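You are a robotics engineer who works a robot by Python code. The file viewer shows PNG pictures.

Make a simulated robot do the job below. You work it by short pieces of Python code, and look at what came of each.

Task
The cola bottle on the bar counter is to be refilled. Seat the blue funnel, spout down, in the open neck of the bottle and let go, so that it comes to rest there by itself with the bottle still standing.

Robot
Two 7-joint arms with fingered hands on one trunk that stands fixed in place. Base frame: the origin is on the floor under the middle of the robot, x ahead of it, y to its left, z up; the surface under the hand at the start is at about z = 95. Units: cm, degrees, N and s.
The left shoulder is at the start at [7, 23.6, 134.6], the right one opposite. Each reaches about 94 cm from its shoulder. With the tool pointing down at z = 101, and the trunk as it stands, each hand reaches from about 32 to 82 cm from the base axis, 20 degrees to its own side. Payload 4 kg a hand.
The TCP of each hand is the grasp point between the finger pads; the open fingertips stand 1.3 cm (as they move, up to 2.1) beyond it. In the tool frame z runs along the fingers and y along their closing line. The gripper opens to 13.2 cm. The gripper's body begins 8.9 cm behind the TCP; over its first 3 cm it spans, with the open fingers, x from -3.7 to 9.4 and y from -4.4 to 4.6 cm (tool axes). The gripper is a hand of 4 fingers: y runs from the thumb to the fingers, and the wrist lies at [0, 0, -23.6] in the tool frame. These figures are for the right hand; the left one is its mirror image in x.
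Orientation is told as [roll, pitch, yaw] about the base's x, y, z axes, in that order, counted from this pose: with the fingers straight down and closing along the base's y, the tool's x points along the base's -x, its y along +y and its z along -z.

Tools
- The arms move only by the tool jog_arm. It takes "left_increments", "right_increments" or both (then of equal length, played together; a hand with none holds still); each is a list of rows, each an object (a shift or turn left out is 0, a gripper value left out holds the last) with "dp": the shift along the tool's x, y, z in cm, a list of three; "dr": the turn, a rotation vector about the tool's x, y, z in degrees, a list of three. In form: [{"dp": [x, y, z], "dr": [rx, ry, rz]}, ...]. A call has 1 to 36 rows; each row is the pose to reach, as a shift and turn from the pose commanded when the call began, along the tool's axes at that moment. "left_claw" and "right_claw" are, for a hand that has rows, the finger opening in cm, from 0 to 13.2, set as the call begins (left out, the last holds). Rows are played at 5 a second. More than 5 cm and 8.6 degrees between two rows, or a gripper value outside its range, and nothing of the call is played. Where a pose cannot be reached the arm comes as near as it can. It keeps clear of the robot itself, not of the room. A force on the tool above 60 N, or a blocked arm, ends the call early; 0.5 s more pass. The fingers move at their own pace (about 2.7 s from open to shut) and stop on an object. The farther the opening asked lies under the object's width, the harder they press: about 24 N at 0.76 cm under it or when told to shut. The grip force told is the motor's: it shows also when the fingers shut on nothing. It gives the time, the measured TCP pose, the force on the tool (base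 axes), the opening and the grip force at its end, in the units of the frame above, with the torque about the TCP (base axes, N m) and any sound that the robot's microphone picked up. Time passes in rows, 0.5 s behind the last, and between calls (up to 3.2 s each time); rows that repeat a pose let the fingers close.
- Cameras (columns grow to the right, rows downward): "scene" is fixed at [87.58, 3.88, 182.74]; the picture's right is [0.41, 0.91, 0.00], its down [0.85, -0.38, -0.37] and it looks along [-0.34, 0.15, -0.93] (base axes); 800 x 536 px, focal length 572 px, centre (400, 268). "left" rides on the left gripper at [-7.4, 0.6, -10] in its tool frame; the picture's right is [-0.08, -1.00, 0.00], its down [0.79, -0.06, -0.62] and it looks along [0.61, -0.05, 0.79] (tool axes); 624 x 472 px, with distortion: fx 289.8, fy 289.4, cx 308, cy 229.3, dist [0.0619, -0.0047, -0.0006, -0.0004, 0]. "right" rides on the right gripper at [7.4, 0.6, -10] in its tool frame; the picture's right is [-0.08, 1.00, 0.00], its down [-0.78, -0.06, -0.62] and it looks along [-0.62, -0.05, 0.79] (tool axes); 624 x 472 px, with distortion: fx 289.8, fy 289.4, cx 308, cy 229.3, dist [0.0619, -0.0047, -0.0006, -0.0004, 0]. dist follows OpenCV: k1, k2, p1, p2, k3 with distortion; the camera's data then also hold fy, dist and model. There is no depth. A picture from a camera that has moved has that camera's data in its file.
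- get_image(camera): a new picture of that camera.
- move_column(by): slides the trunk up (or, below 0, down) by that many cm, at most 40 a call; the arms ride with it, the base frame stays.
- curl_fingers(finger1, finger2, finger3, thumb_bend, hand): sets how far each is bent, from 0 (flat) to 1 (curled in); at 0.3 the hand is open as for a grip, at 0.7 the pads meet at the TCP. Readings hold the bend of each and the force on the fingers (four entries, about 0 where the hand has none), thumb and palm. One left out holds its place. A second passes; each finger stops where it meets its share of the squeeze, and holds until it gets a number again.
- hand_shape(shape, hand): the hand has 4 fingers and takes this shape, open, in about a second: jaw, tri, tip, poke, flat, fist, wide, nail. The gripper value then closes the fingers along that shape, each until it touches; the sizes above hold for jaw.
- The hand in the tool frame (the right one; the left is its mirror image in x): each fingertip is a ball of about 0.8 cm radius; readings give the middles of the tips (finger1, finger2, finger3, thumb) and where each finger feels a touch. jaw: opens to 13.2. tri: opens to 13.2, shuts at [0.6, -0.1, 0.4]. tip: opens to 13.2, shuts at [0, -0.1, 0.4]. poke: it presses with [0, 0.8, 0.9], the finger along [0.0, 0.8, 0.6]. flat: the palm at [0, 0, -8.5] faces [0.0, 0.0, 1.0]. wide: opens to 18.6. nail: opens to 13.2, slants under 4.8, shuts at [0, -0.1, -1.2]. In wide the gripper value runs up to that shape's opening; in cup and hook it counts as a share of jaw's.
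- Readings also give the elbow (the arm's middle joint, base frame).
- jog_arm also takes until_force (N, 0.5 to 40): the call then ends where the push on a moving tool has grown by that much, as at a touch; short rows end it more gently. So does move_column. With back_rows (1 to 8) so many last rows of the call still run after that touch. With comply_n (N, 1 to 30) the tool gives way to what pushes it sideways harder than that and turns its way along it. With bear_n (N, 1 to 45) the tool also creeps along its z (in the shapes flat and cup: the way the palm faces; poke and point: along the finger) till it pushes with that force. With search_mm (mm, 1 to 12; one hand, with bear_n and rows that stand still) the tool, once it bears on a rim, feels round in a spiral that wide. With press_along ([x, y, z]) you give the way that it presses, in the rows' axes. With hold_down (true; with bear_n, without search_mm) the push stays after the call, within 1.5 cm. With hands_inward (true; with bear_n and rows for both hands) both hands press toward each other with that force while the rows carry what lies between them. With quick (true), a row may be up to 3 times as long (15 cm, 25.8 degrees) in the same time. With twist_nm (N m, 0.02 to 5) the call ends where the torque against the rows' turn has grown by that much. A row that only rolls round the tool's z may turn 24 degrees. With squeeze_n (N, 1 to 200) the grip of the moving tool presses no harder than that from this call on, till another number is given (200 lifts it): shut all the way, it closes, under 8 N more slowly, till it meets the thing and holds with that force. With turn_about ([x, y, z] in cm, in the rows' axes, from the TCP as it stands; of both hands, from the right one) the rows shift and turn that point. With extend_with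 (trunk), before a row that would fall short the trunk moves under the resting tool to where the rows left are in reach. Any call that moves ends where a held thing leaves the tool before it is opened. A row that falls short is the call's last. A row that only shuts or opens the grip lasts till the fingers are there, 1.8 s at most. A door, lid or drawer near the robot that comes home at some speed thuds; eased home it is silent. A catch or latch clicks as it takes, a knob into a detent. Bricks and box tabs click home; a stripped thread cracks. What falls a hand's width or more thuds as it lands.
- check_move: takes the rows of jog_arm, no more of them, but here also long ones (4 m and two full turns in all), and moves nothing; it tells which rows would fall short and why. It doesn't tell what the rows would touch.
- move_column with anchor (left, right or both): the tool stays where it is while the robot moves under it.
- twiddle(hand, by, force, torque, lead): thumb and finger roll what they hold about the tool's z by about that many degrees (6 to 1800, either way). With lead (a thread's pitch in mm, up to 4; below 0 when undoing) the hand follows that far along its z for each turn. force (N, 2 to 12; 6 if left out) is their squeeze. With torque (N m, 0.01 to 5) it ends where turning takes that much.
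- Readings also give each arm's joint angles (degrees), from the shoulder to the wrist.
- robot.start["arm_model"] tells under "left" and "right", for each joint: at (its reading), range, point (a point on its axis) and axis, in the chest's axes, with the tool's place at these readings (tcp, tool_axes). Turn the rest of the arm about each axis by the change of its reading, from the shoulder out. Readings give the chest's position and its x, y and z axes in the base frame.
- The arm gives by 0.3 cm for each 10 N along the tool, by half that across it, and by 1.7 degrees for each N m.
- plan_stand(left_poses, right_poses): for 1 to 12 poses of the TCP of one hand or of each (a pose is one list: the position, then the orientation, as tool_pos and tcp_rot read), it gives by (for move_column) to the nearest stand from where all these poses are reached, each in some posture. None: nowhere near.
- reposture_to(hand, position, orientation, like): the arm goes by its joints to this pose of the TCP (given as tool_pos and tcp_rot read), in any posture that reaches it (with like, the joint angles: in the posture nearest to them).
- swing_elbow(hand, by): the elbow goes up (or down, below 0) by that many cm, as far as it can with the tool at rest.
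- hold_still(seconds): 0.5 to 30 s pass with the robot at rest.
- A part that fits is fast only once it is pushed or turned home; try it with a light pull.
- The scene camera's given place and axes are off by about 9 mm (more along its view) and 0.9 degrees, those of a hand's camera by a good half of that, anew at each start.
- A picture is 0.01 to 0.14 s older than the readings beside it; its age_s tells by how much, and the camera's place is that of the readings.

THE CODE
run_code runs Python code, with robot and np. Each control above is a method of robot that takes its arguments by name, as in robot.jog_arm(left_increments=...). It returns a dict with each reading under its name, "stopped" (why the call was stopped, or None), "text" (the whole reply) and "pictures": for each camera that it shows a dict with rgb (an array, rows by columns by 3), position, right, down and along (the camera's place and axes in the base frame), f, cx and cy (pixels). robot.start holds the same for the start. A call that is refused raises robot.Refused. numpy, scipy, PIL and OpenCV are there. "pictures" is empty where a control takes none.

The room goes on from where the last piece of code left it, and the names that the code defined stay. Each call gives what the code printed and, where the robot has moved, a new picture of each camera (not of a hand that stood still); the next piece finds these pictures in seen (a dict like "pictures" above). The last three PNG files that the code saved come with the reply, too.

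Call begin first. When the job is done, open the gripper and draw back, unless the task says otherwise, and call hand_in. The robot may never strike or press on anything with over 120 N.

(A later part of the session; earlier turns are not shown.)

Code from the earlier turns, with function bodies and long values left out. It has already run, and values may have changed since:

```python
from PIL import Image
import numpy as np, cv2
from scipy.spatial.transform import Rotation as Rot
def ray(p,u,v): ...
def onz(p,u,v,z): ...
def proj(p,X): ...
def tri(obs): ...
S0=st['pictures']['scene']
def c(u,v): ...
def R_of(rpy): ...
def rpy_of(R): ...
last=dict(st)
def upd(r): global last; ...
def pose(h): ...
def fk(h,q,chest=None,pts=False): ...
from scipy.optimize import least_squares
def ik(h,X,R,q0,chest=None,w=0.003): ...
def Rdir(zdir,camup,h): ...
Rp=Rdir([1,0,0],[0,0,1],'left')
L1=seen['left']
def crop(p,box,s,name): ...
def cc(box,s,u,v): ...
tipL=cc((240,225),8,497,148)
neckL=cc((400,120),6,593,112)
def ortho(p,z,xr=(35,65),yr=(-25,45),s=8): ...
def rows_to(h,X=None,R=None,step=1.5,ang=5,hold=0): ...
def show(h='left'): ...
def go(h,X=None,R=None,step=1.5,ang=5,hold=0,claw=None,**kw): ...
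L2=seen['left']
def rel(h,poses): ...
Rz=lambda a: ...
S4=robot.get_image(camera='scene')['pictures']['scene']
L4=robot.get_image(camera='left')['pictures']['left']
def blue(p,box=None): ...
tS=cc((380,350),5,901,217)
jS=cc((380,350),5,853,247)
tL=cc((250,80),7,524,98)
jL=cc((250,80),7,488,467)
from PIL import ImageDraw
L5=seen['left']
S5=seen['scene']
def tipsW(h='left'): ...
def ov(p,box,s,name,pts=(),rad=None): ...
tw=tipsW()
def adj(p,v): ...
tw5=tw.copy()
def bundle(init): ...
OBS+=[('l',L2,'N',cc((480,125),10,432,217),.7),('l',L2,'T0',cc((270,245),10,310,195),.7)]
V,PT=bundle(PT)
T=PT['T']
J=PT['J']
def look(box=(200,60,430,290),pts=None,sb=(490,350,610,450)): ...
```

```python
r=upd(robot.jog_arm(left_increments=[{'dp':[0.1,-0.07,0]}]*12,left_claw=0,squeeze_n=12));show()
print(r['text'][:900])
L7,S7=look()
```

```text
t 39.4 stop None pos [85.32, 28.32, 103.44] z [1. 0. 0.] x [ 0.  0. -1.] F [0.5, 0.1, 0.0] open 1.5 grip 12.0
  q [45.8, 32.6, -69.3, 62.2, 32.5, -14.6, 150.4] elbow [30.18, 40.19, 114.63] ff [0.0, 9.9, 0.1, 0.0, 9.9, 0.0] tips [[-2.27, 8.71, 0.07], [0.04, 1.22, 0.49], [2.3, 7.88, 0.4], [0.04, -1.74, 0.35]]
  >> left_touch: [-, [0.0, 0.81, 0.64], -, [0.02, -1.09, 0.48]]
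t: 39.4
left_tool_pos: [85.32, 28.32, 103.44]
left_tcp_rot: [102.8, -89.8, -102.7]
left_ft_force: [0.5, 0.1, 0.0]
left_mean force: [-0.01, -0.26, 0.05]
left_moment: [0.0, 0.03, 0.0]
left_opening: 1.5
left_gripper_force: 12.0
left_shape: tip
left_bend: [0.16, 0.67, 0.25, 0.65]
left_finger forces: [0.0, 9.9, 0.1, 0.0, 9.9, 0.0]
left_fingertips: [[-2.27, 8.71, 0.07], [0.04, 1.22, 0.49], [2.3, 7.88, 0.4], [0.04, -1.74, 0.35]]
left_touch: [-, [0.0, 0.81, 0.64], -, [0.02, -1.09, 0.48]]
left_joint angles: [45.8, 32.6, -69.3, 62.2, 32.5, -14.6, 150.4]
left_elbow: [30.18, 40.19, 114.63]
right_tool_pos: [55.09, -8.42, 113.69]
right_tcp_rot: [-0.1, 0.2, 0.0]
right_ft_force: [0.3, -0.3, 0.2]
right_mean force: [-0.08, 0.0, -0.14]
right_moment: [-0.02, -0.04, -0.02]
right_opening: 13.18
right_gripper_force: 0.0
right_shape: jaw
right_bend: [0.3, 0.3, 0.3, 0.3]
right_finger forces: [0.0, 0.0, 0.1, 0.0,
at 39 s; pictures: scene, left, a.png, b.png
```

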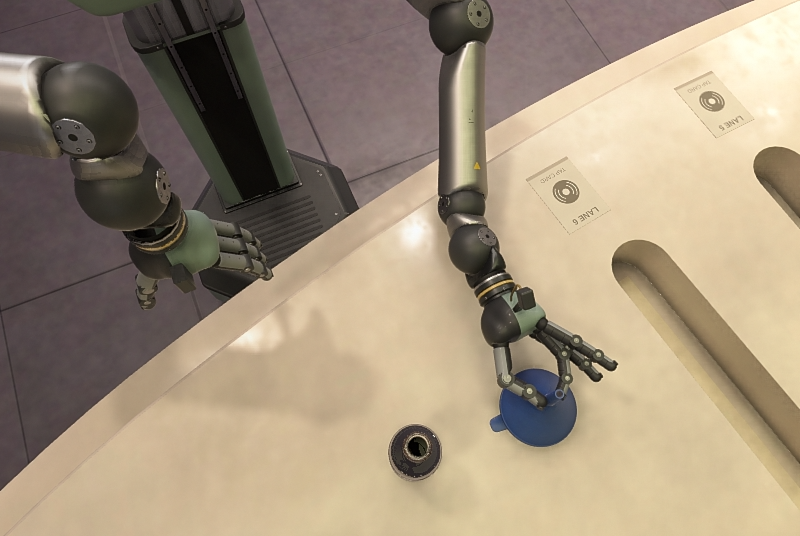

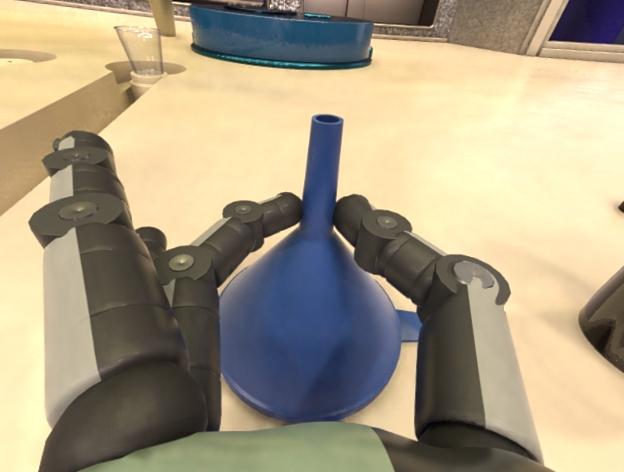

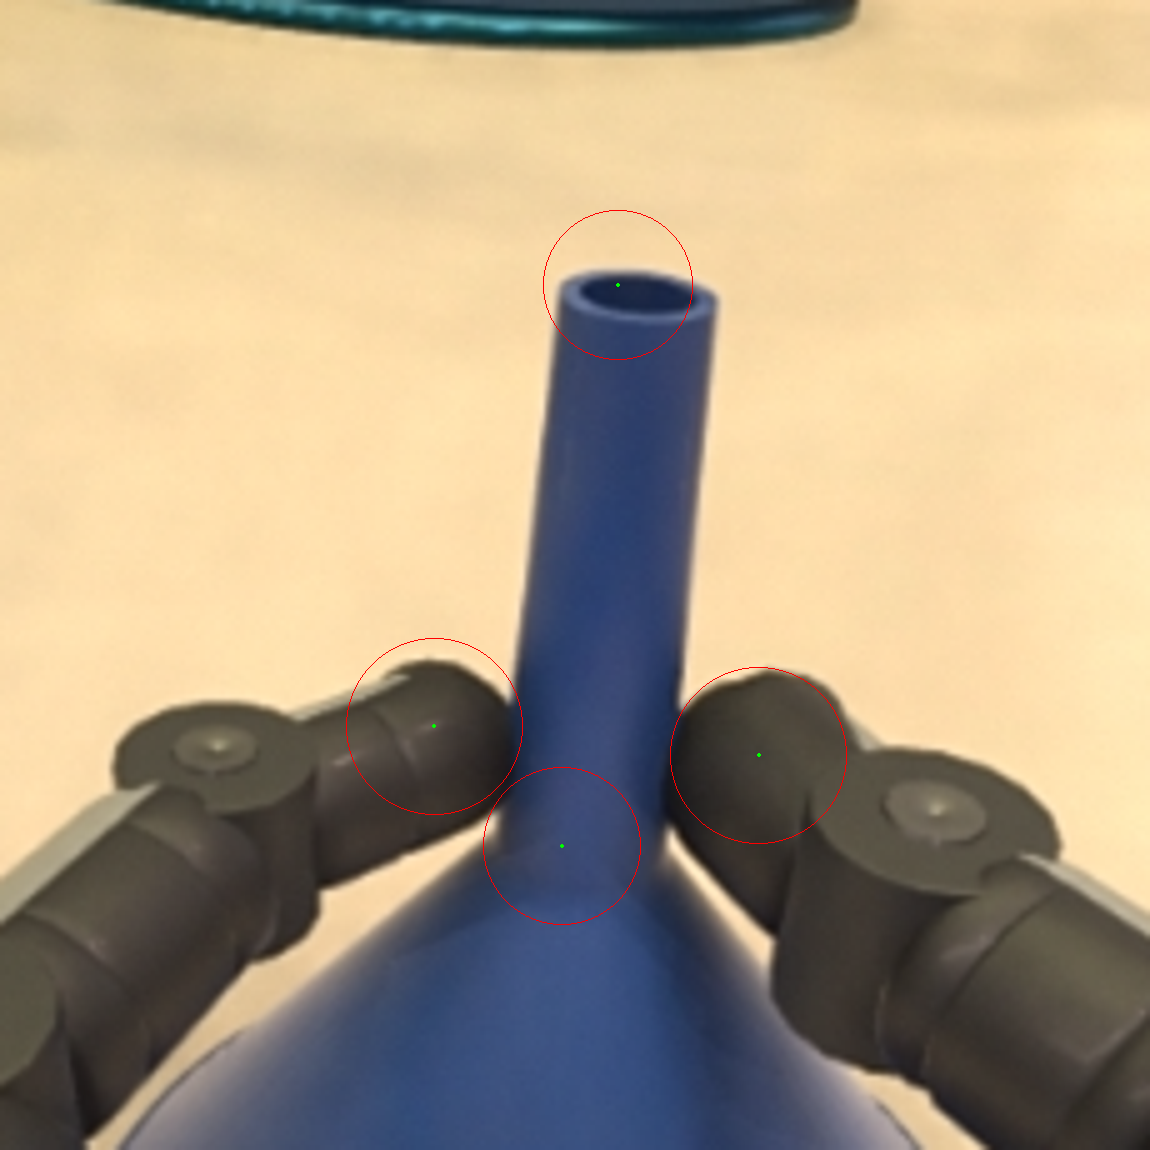

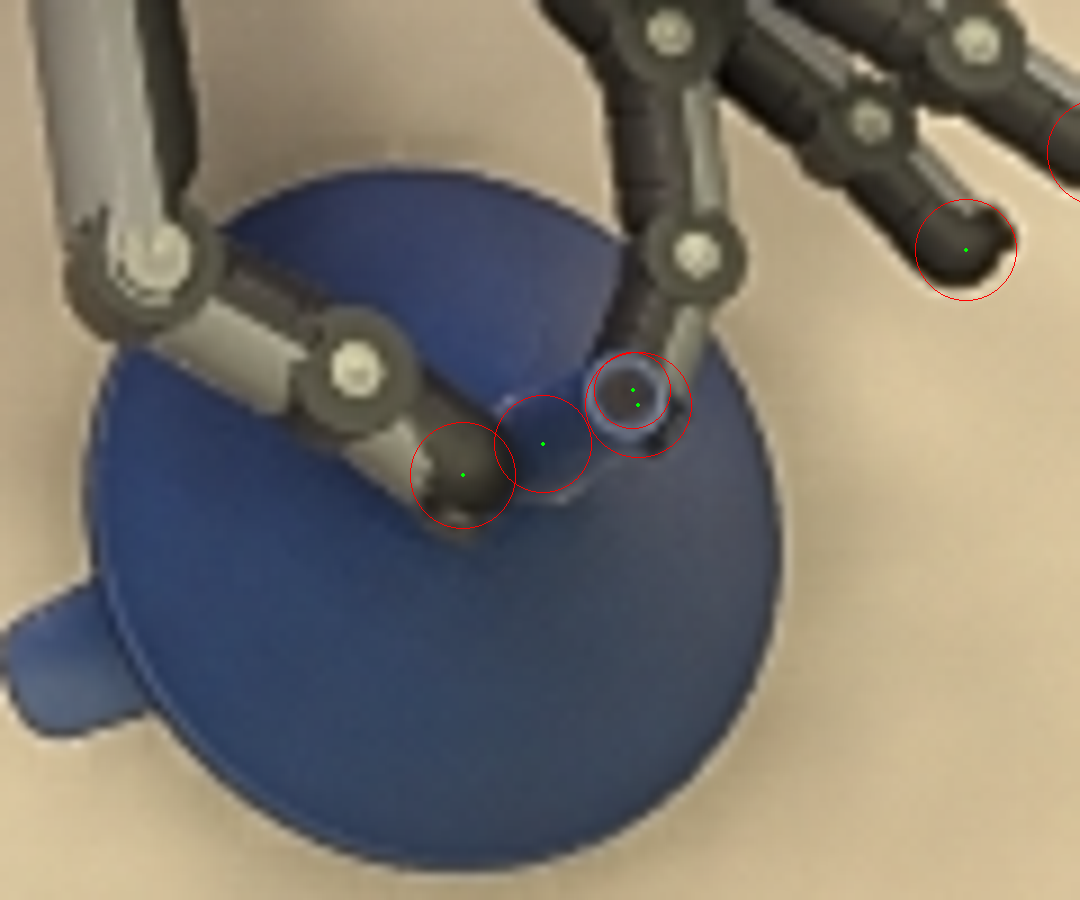

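```python
p,R=pose('left')
r=go('left',p+[0,0,4],Rp,step=0.7,hold=4)
print(last['left_touch'],last['left_mean force'],last['left_bend'])
```

```text
t 41.5 stop None pos [85.35, 28.28, 107.29] z [ 1.   -0.01  0.  ] x [ 0.  0. -1.] F [0.2, -0.8, 0.3] open 1.5 grip 11.6
  q [47.0, 35.9, -67.1, 69.1, 29.1, -18.1, 149.0] elbow [29.73, 41.59, 115.42] ff [0.0, 9.9, 0.1, 0.0, 9.9, 0.1] tips [[-2.27, 8.71, 0.07], [0.04, 1.22, 0.49], [2.3, 7.88, 0.4], [0.04, -1.74, 0.35]]
  >> left_touch: [-, [0.0, 0.72, 0.62], -, [-0.1, -1.0, 0.46]]
[None, [0.0, 0.72, 0.62], None, [-0.1, -1.0, 0.46]] [0.08, -0.07, -0.21] [0.16, 0.67, 0.26, 0.65]
at 42 s; pictures: scene, left
```

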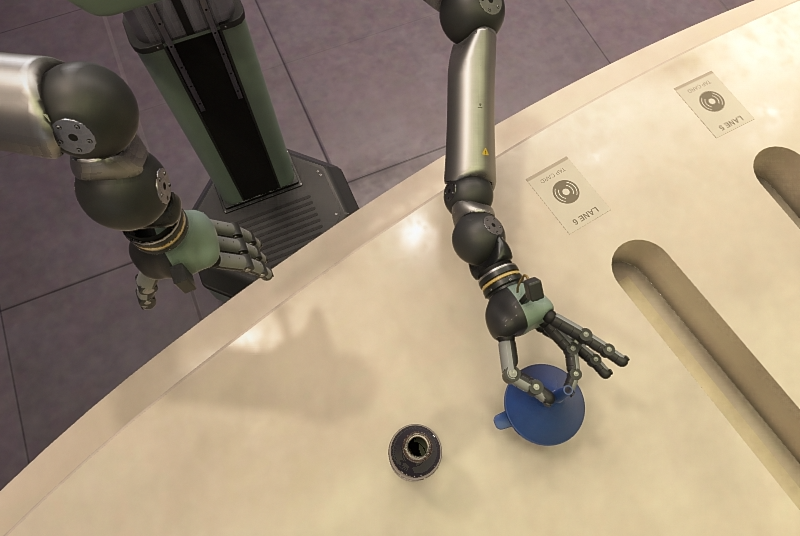

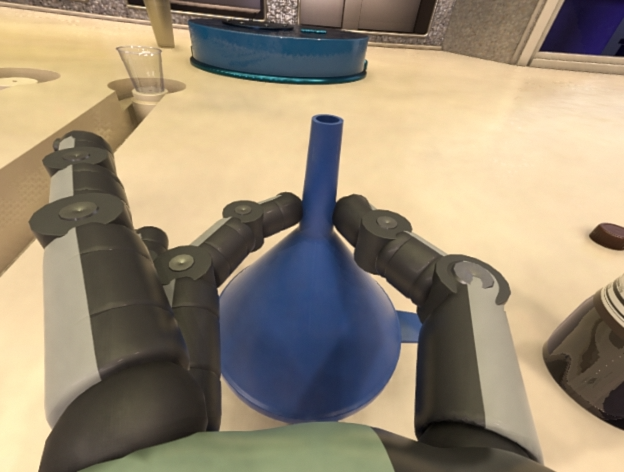

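```python
r=go('left',[77,30,113],Rp,step=1.0)
r=go('left',[77,30,113],Rp@Rz(60),ang=4,hold=2)
```

```text
t 44.1 stop None pos [76.89, 30.08, 112.97] z [ 1.  0. -0.] x [-0. -0. -1.] F [-0.1, -0.8, -0.3] open 1.42 grip 11.6
  q [42.5, 51.9, -66.5, 96.4, 32.5, -30.3, 146.2] elbow [23.88, 49.05, 118.46] ff [0.0, 10.1, 0.0, 0.0, 10.0, 0.1] tips [[-2.27, 8.71, 0.07], [0.01, 1.37, 0.5], [2.3, 7.81, 0.37], [-0.03, -1.56, 0.33]]
  >> left_touch: [-, [-0.08, 0.97, 0.66], -, [0.03, -0.91, 0.46]]
t 47.8 stop None pos [77.1, 29.9, 112.96] z [1.   0.01 0.  ] x [-0.    0.86 -0.51] F [0.0, 0.3, -0.2] open 1.42 grip 12.2
  q [52.1, 53.4, -80.2, 95.5, 36.7, -32.6, 91.9] elbow [25.6, 49.48, 121.32] ff [0.0, 9.9, 0.0, 0.0, 10.0, 0.0] tips [[-2.27, 8.71, 0.07], [0.01, 1.37, 0.5], [2.3, 7.81, 0.37], [-0.03, -1.56, 0.33]]
  >> left_touch: [-, [0.0, 0.91, 0.57], -, [-0.02, -0.84, 0.51]]
at 48 s; pictures: scene, left
```

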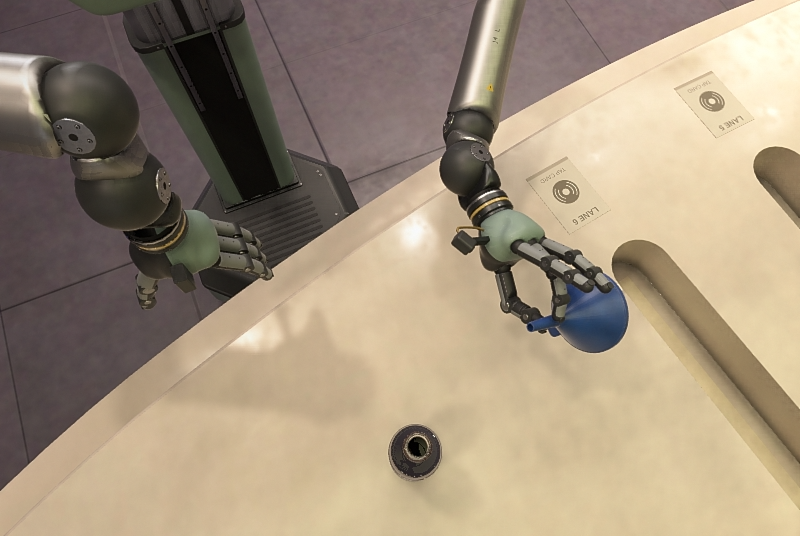

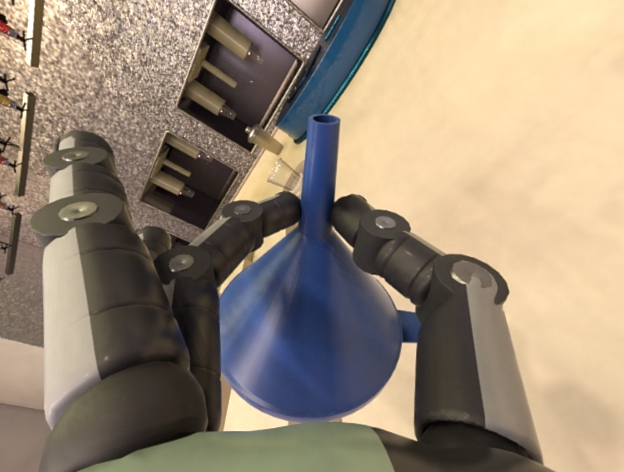

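```python
Rf=Rp@Rz(180)
r=go('left',[77,30,116],Rf,ang=4,hold=2)
```

```text
t 54.5 stop None pos [76.89, 30.02, 116.09] z [ 1.   -0.01 -0.  ] x [ 0.   -0.01  1.  ] F [0.6, 0.4, -0.3] open 1.41 grip 11.6
  q [74.4, 56.4, -105.8, 98.9, 38.3, -39.1, -17.1] elbow [27.69, 51.0, 128.19] ff [0.0, 10.1, 0.0, 0.0, 9.9, 0.0] tips [[-2.27, 8.71, 0.07], [0.01, 1.37, 0.5], [2.3, 7.81, 0.37], [-0.03, -1.56, 0.33]]
  >> left_touch: [-, [-0.01, 0.95, 0.6], -, [0.02, -0.88, 0.51]]
at 55 s; pictures: scene, left
```

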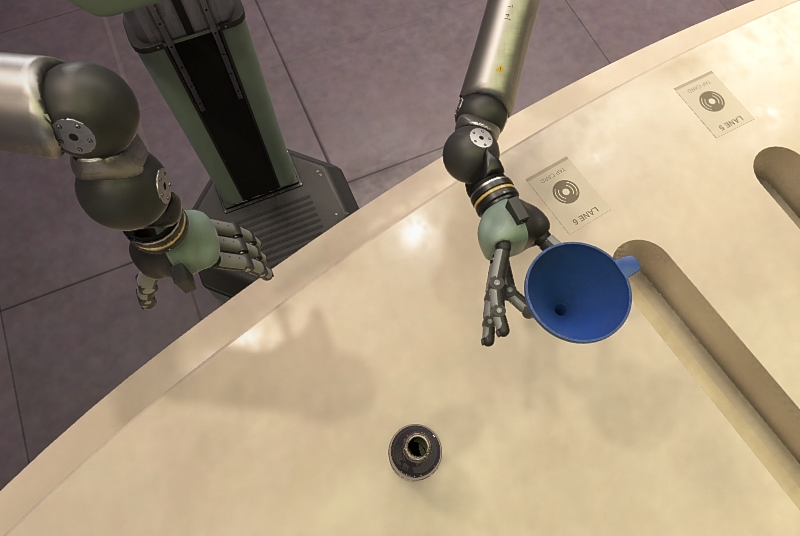

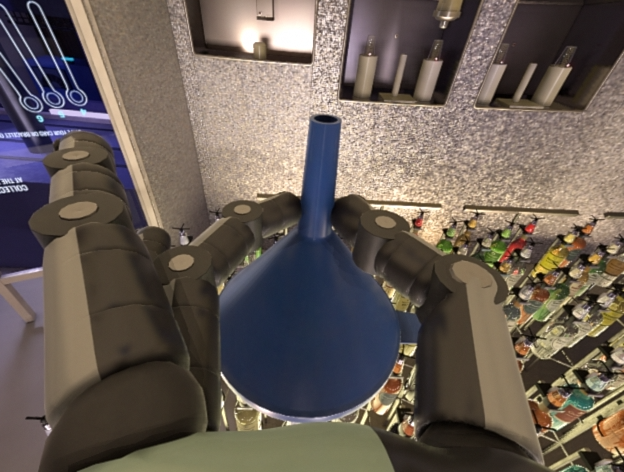

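```python
r=go('left',[77,28,126.5],Rf,step=1.2)
Rr=R_of([0,-45,55])
rows=rows_to('right',[70,-13,117],Rr)
cm=robot.check_move(right_increments=rows)['text'];print(cm)
if 'every row' in cm: r=go('right',[70,-13,117],Rr,hold=1)
```

```text
t 56.8 stop None pos [77.02, 28.0, 126.56] z [ 1. -0. -0.] x [ 0. -0.  1.] F [0.1, -0.6, 0.0] open 1.41 grip 11.2
  q [82.4, 59.4, -98.5, 106.8, 21.9, -45.9, -11.9] elbow [27.2, 51.84, 132.54] ff [0.0, 10.0, 0.0, 0.0, 9.9, 0.0] tips [[-2.27, 8.71, 0.07], [0.01, 1.37, 0.5], [2.3, 7.81, 0.37], [-0.03, -1.56, 0.33]]
  >> left_touch: [-, [0.01, 0.91, 0.55], -, [-0.01, -0.87, 0.51]]
every row is in reach
right fingertips at the last pose, as now bent (base frame): [[63.2, -9.9, 115.2], [64.2, -8.6, 116.8], [65.1, -7.3, 118.4], [76.3, -17.2, 116.9]]
t 61.0 stop None pos [69.89, -13.11, 117.06] z [ 0.41  0.58 -0.71] x [-0.41 -0.58 -0.71] F [0.1, -0.3, 0.4] open 13.18 grip 0.0
  q [108.7, 45.7, -112.3, 91.5, -34.4, 16.2, 1.6] elbow [32.31, -46.43, 143.05] ff [0.0, 0.0, 0.1, 0.1, 0.1, 0.0] tips [[2.25, 7.4, 0.49], [-0.05, 7.4, 0.51], [-2.28, 7.37, 0.46], [0.05, -7.55, 0.32]]
  >> left_touch: [-, [-0.03, 0.95, 0.6], -, [-0.02, -0.91, 0.55]]
at 61 s; pictures: scene, right, left
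```

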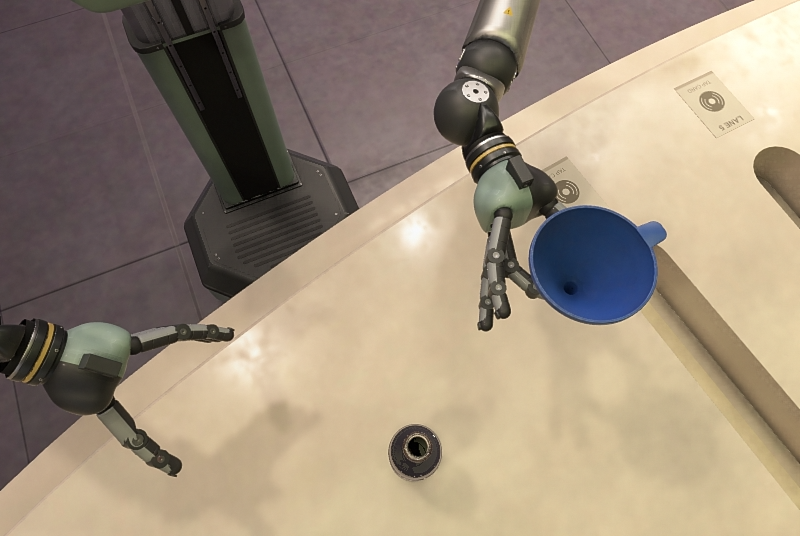

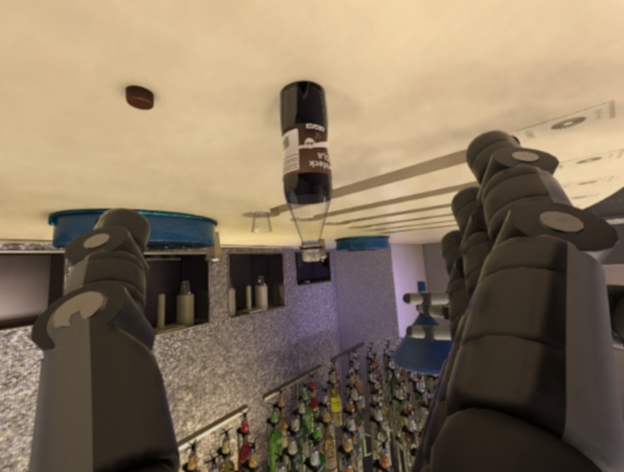

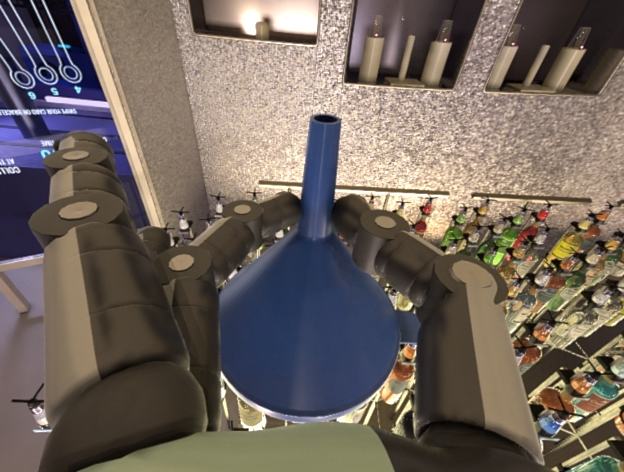

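```python
Ra=seen['right'];Sa=seen['scene']
r=go('right',[73,-9,118],Rr,hold=1)
Rb=robot.get_image(camera='right')['pictures']['right']
N=PT['N'];Rg=Rz(-12)@Rf
off=Rg@np.array([0,-0.1,0.55])
r=go('left',[N[0]-off[0],N[1]-off[1],126.5],Rg,step=1.0,hold=1)
r=go('left',[N[0]-off[0],N[1]-off[1],124.5],Rg,step=0.6,hold=2)
def grab():
    return [robot.get_image(camera=k)['pictures'][k] for k in ('left','right','scene')]
def rot180(n): Image.open(n).rotate(180).save(n)
Lc,Rc,Sc=grab()
def spout(): 
    p,R=pose('left');return p+R@np.array([-4.0,-0.1,0.55]),p+R@np.array([1.2,-0.1,0.55])
def views(L,Rr_,S):
    t,j=spout()
    ov(adj(L,V['l']),(250,10,400,160),7,'a.png',[N,t],[0,0])
    ov(adj(Rr_,V['r']),(260,215,380,335),9,'b.png',[N,t],[0,0])
    ov(adj(S,V['s']),(340,370,500,530),7,'c.png',[N,t,j],[1.07,.5,.7])
views(Lc,Rc,Sc)
```

```text
t 62.4 stop None pos [73.17, -8.88, 118.11] z [ 0.41  0.58 -0.71] x [-0.41 -0.58 -0.71] F [-0.4, 0.0, -0.2] open 13.18 grip 0.1
  q [107.3, 37.5, -110.5, 83.5, -34.9, 17.4, 3.3] elbow [35.42, -42.28, 143.49] ff [0.0, 0.0, 0.0, 0.0, 0.0, 0.0] tips [[2.25, 7.4, 0.49], [-0.05, 7.4, 0.51], [-2.28, 7.37, 0.46], [0.05, -7.55, 0.32]]
  >> left_touch: [-, [0.0, 0.98, 0.6], -, [0.05, -0.91, 0.57]]
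t 67.8 stop None pos [84.66, 7.79, 126.51] z [ 0.98 -0.2  -0.  ] x [0.   0.01 1.  ] F [-0.1, -0.5, -0.3] open 1.41 grip 12.3
  q [81.4, 32.4, -94.4, 86.3, 15.7, -41.6, -8.8] elbow [37.52, 39.61, 130.95] ff [0.0, 9.8, 0.0, 0.0, 9.9, 0.1] tips [[-2.27, 8.71, 0.07], [0.01, 1.37, 0.5], [2.3, 7.81, 0.37], [-0.03, -1.56, 0.33]]
  >> left_touch: [-, [0.08, 0.91, 0.59], -, [0.0, -0.91, 0.49]]
t 69.1 stop None pos [84.33, 7.87, 124.41] z [ 0.98 -0.21 -0.  ] x [ 0. -0.  1.] F [-0.9, -0.4, -0.8] open 1.41 grip 11.9
  q [81.8, 32.5, -98.5, 86.0, 18.8, -40.8, -8.3] elbow [37.31, 39.58, 130.69] ff [0.0, 9.9, 0.0, 0.0, 9.8, 0.1] tips [[-2.27, 8.71, 0.07], [0.01, 1.37, 0.5], [2.3, 7.81, 0.37], [-0.03, -1.56, 0.33]]
  >> left_touch: [-, [0.05, 0.89, 0.52], -, [0.01, -0.92, 0.51]]
at 69 s; pictures: scene, right, left, a.png, b.png, c.png
```

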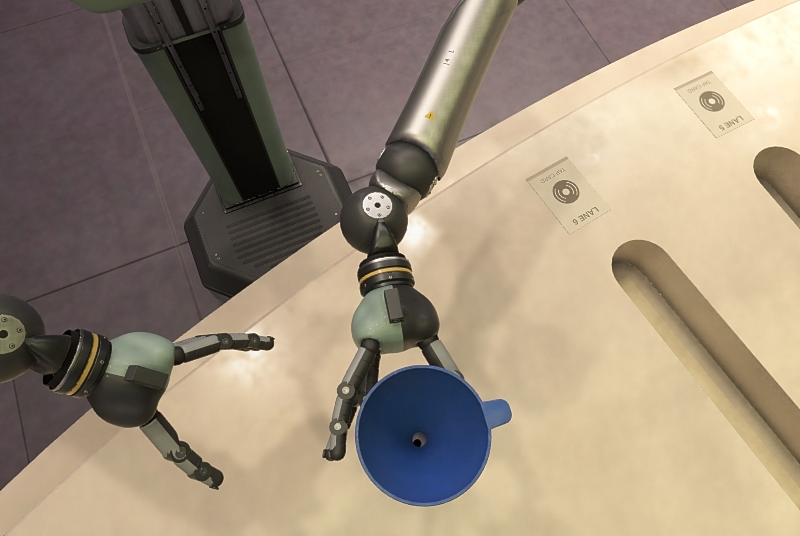

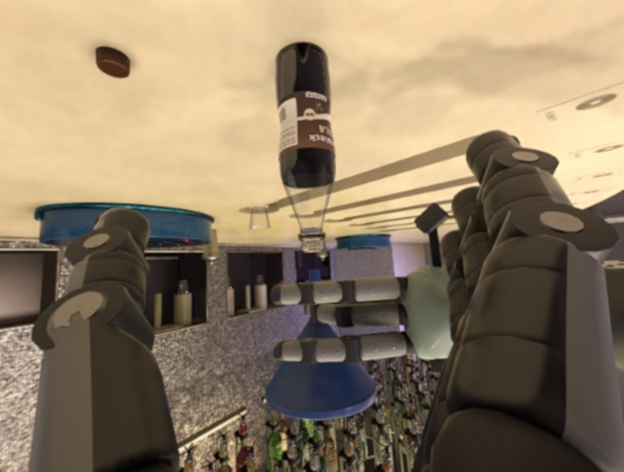

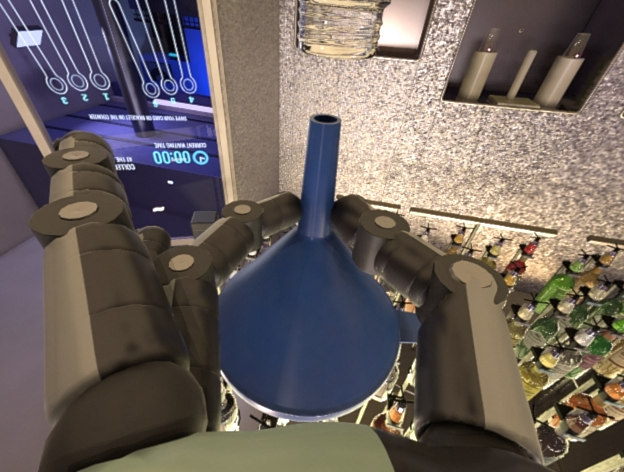

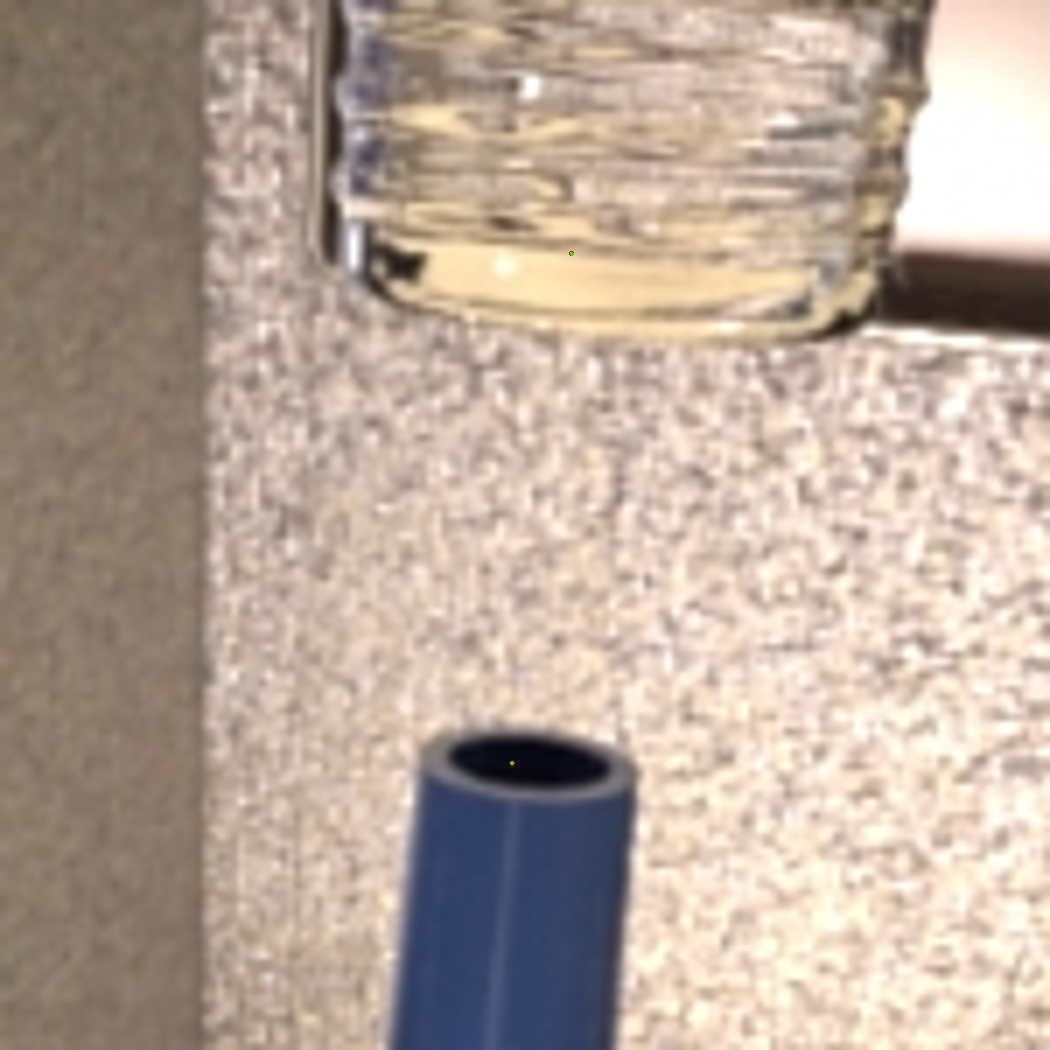

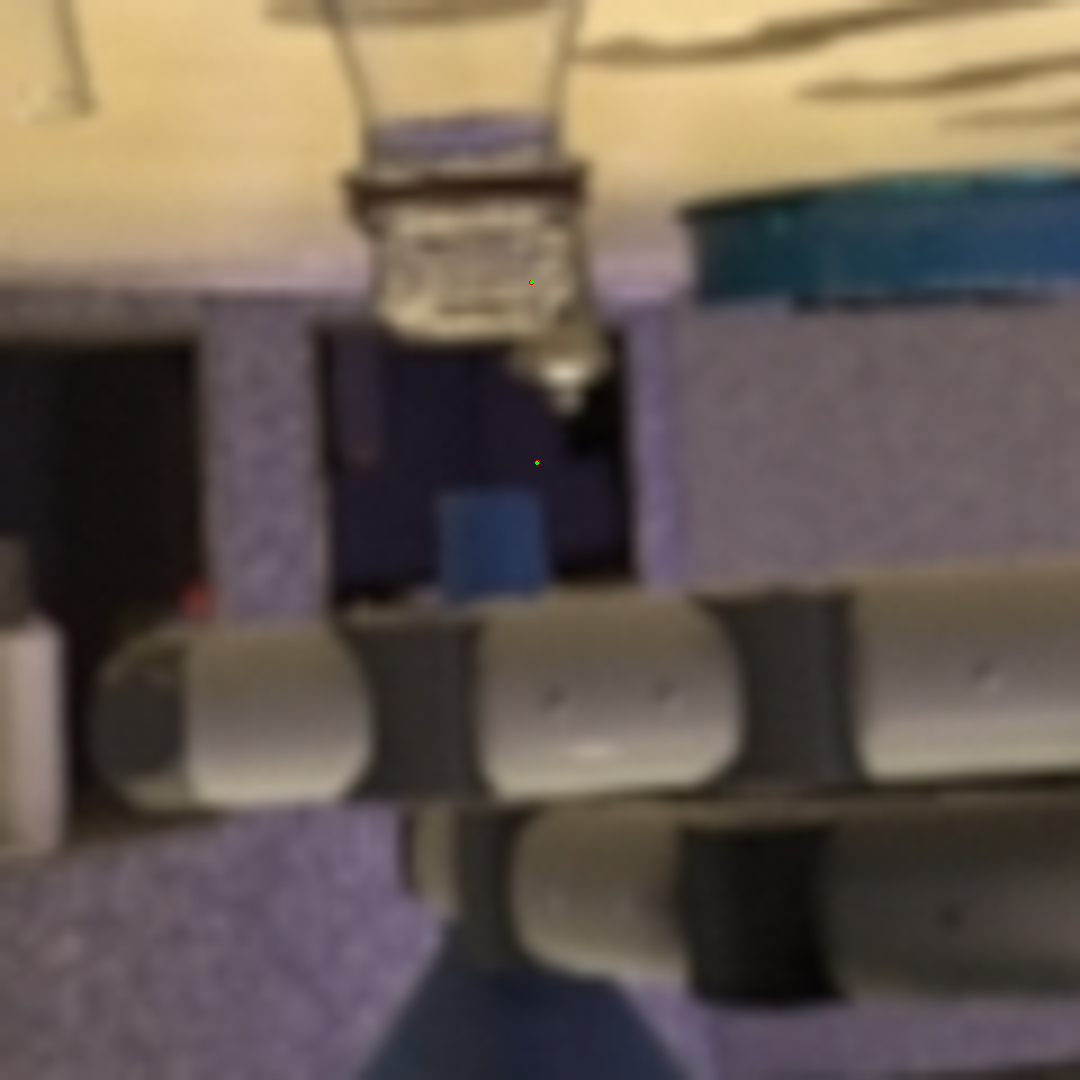

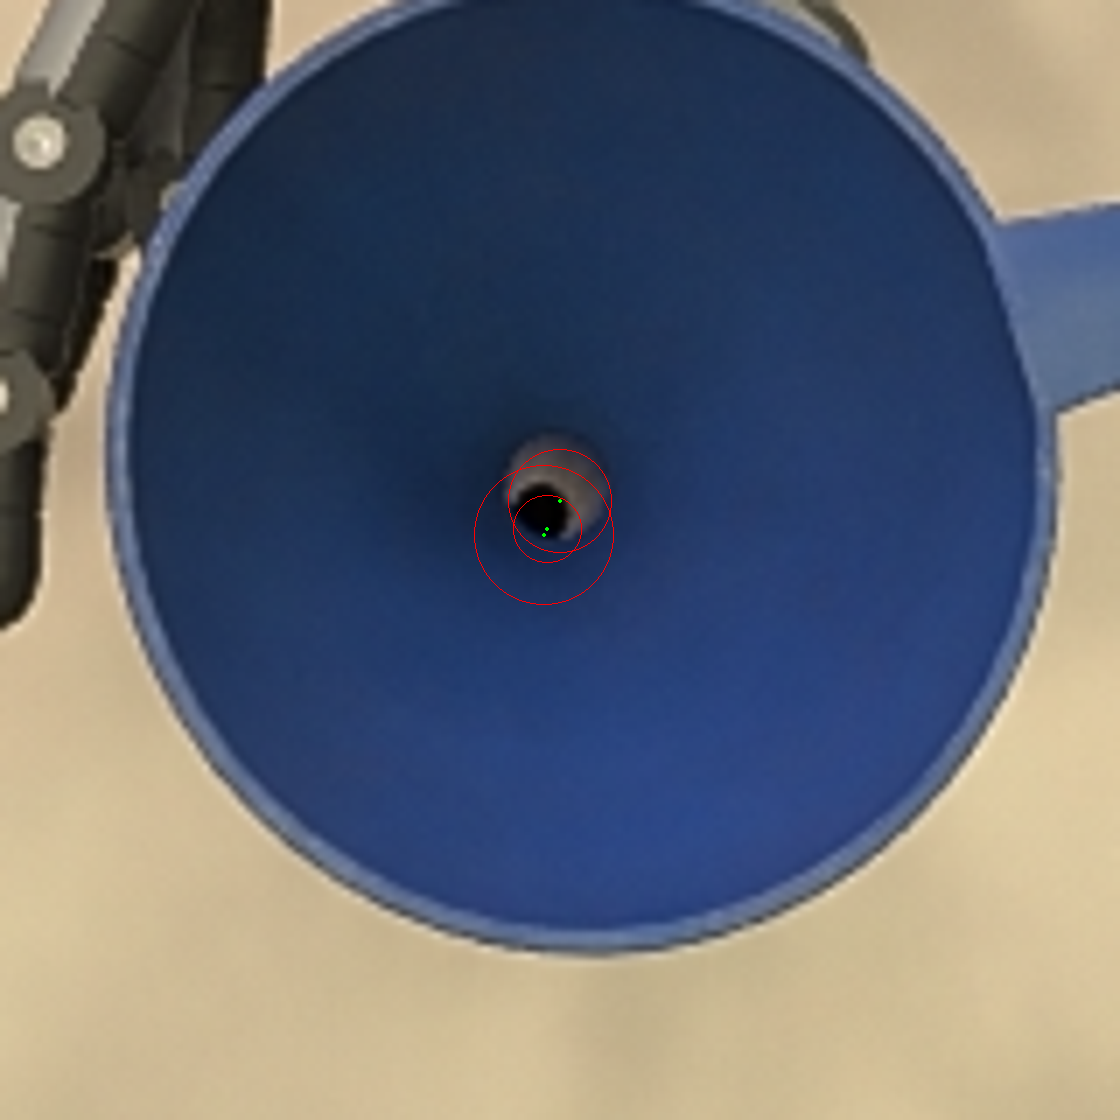

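```python
p,R=pose('left')
tgt=np.array([p[0]+0.25,p[1]+0.1])
r=go('left',[*tgt,122.9],Rg,step=0.4,hold=3)
Lc,Rc,Sc=grab();views(Lc,Rc,Sc)
```

```text
t 70.6 stop None pos [84.42, 8.03, 123.01] z [ 0.98 -0.21 -0.  ] x [ 0. -0.  1.] F [-0.1, -0.1, 0.2] open 1.41 grip 12.0
  q [80.5, 31.9, -99.3, 84.6, 20.9, -40.1, -9.1] elbow [37.68, 38.88, 129.78] ff [0.1, 9.9, 0.0, 0.0, 9.9, 0.1] tips [[-2.27, 8.71, 0.07], [0.01, 1.37, 0.5], [2.3, 7.81, 0.37], [-0.03, -1.56, 0.33]]
  >> left_touch: [-, [-0.04, 0.89, 0.63], -, [0.08, -0.9, 0.46]]
at 71 s; pictures: scene, left, a.png, b.png, c.png
```

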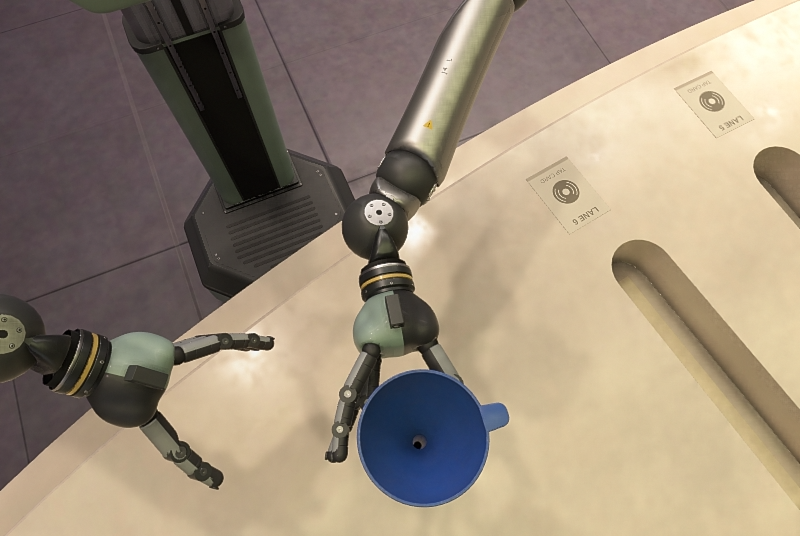

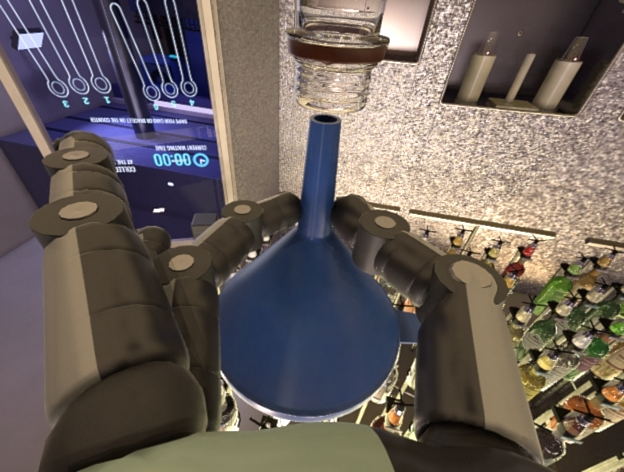

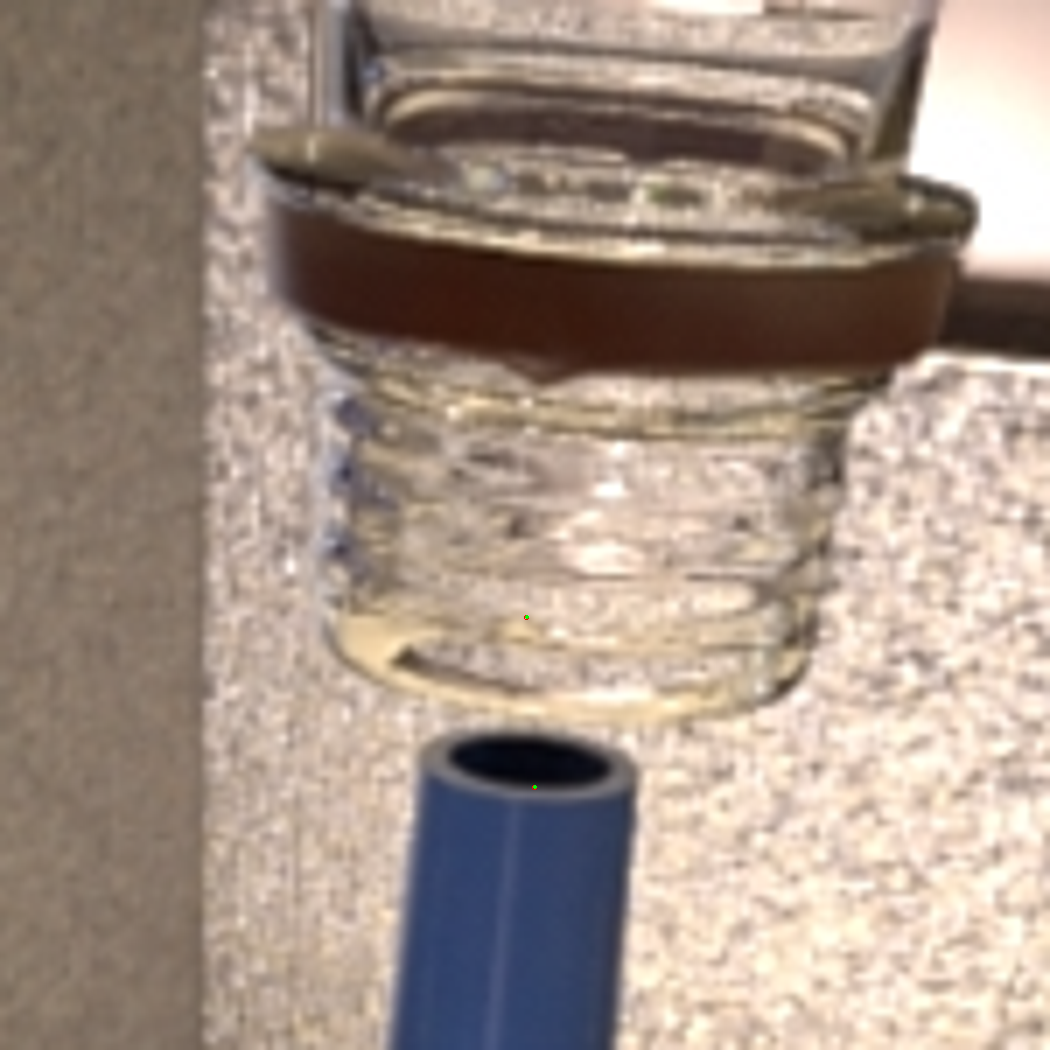

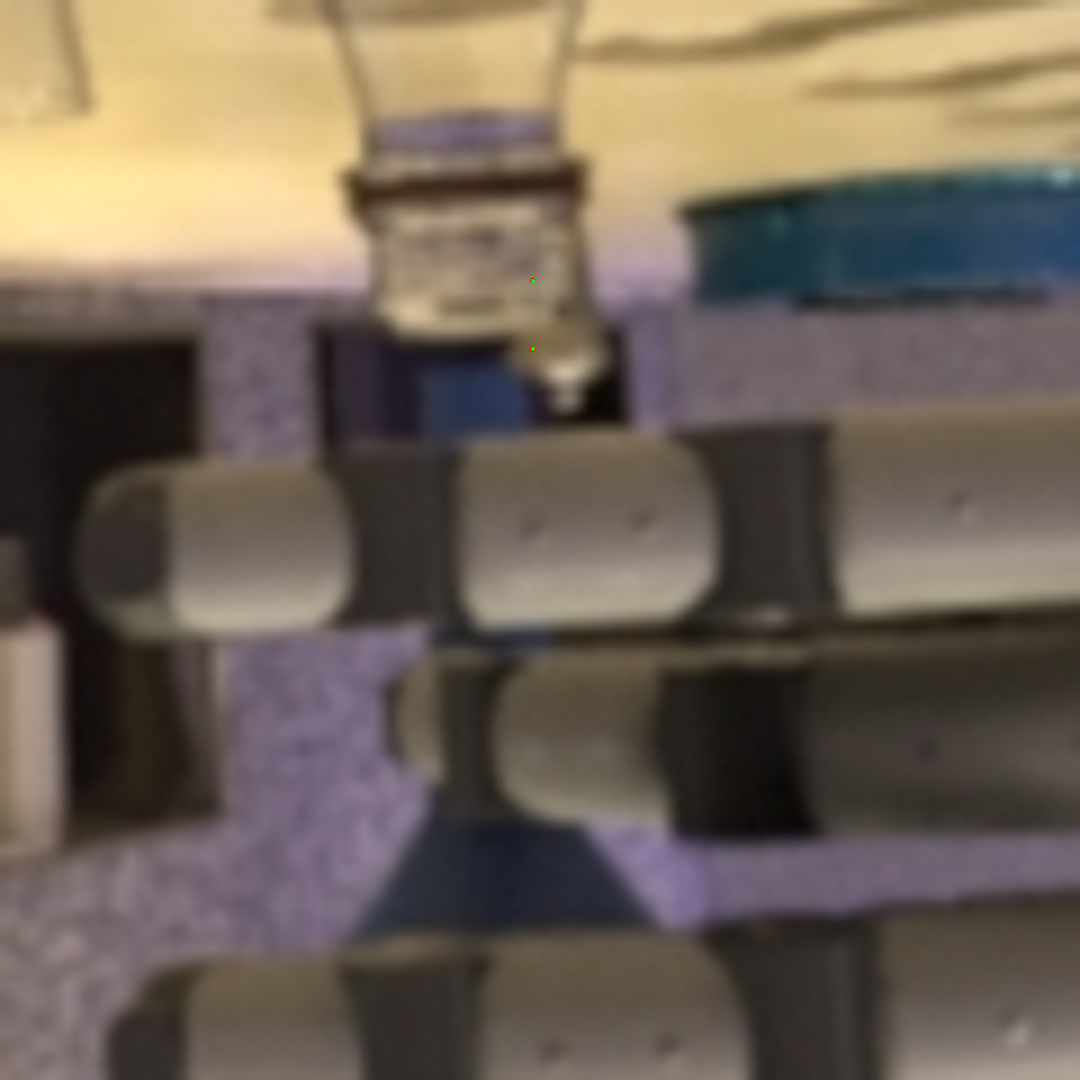

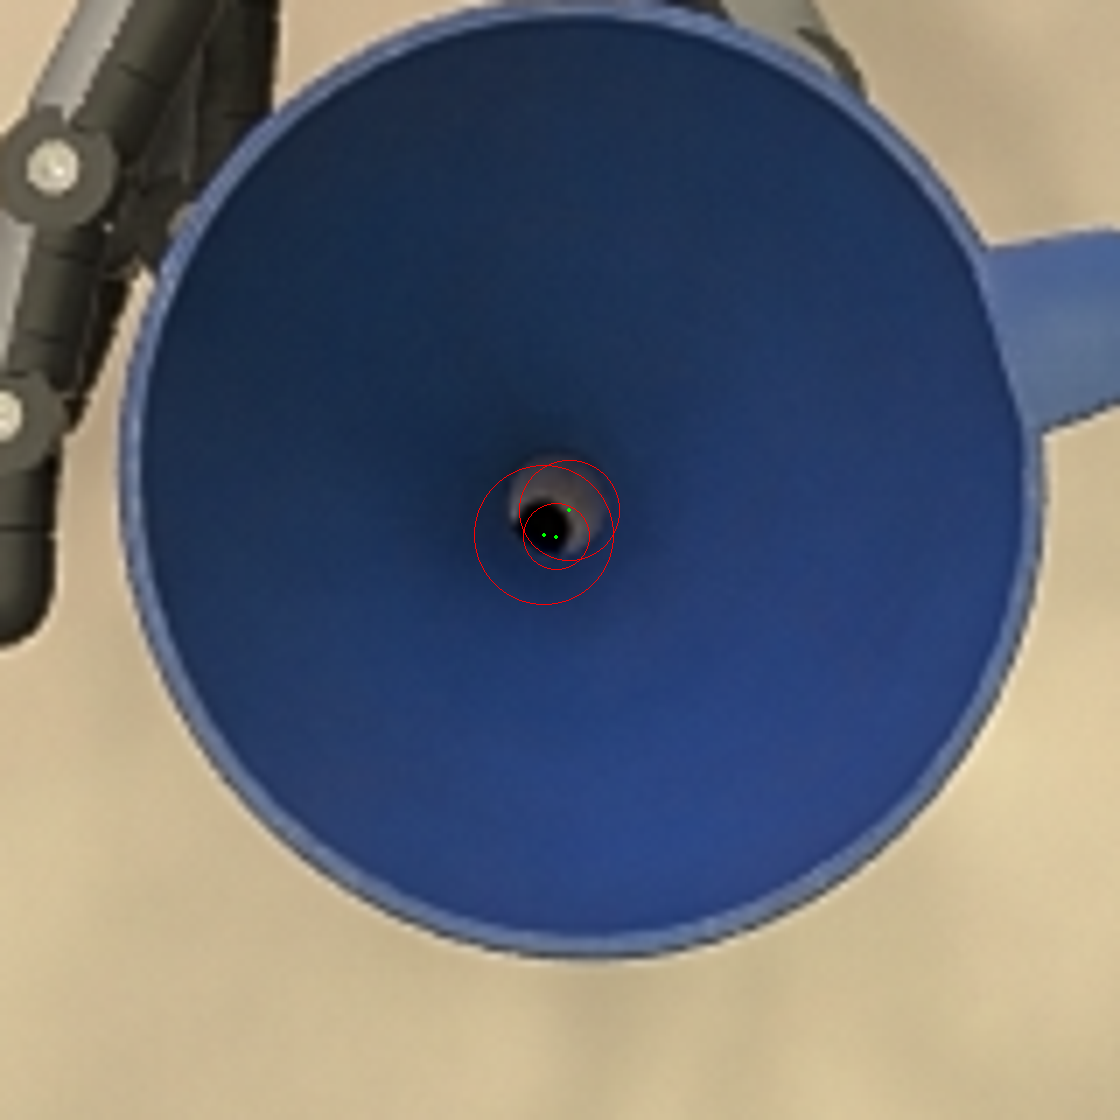

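```python
r=upd(robot.jog_arm(left_increments=[{'dp':[0,-0.14,0.1]}]*2));show()
r=upd(robot.jog_arm(left_increments=[{'dp':[-0.25*k,0,0]} for k in range(1,14)],until_force=2.5));show()
Lc,Rc,Sc=grab()
crop(Lc,(230,90,420,280),6,'a.png');crop(Rc,(240,200,400,380),6,'b.png');rot180('b.png');rot180('a.png')
```

```text
t 71.1 stop None pos [84.49, 8.21, 123.0] z [ 0.98 -0.21 -0.  ] x [ 0. -0.  1.] F [0.4, 0.3, -0.1] open 1.41 grip 12.1
  q [80.6, 32.0, -99.1, 84.4, 20.6, -39.8, -8.9] elbow [37.64, 38.99, 130.29] ff [0.0, 9.9, 0.1, 0.1, 9.8, 0.0] tips [[-2.27, 8.71, 0.07], [0.01, 1.37, 0.5], [2.3, 7.81, 0.37], [-0.03, -1.56, 0.33]]
  >> left_touch: [-, [0.06, 0.89, 0.58], -, [0.04, -0.85, 0.56]]
t 74.1 stop None pos [84.55, 8.15, 119.72] z [ 0.98 -0.21 -0.  ] x [ 0. -0.  1.] F [-0.3, -1.0, 0.0] open 1.4 grip 11.9
  q [77.8, 30.6, -100.8, 81.7, 25.0, -38.2, -10.5] elbow [37.65, 38.46, 128.43] ff [0.0, 10.1, 0.1, 0.1, 9.7, 0.1] tips [[-2.27, 8.71, 0.07], [0.01, 1.37, 0.5], [2.3, 7.81, 0.37], [-0.03, -1.56, 0.33]]
  >> left_touch: [-, [0.02, 0.92, 0.58], -, [0.0, -0.86, 0.5]]
at 74 s; pictures: scene, left, b.png, a.png
```

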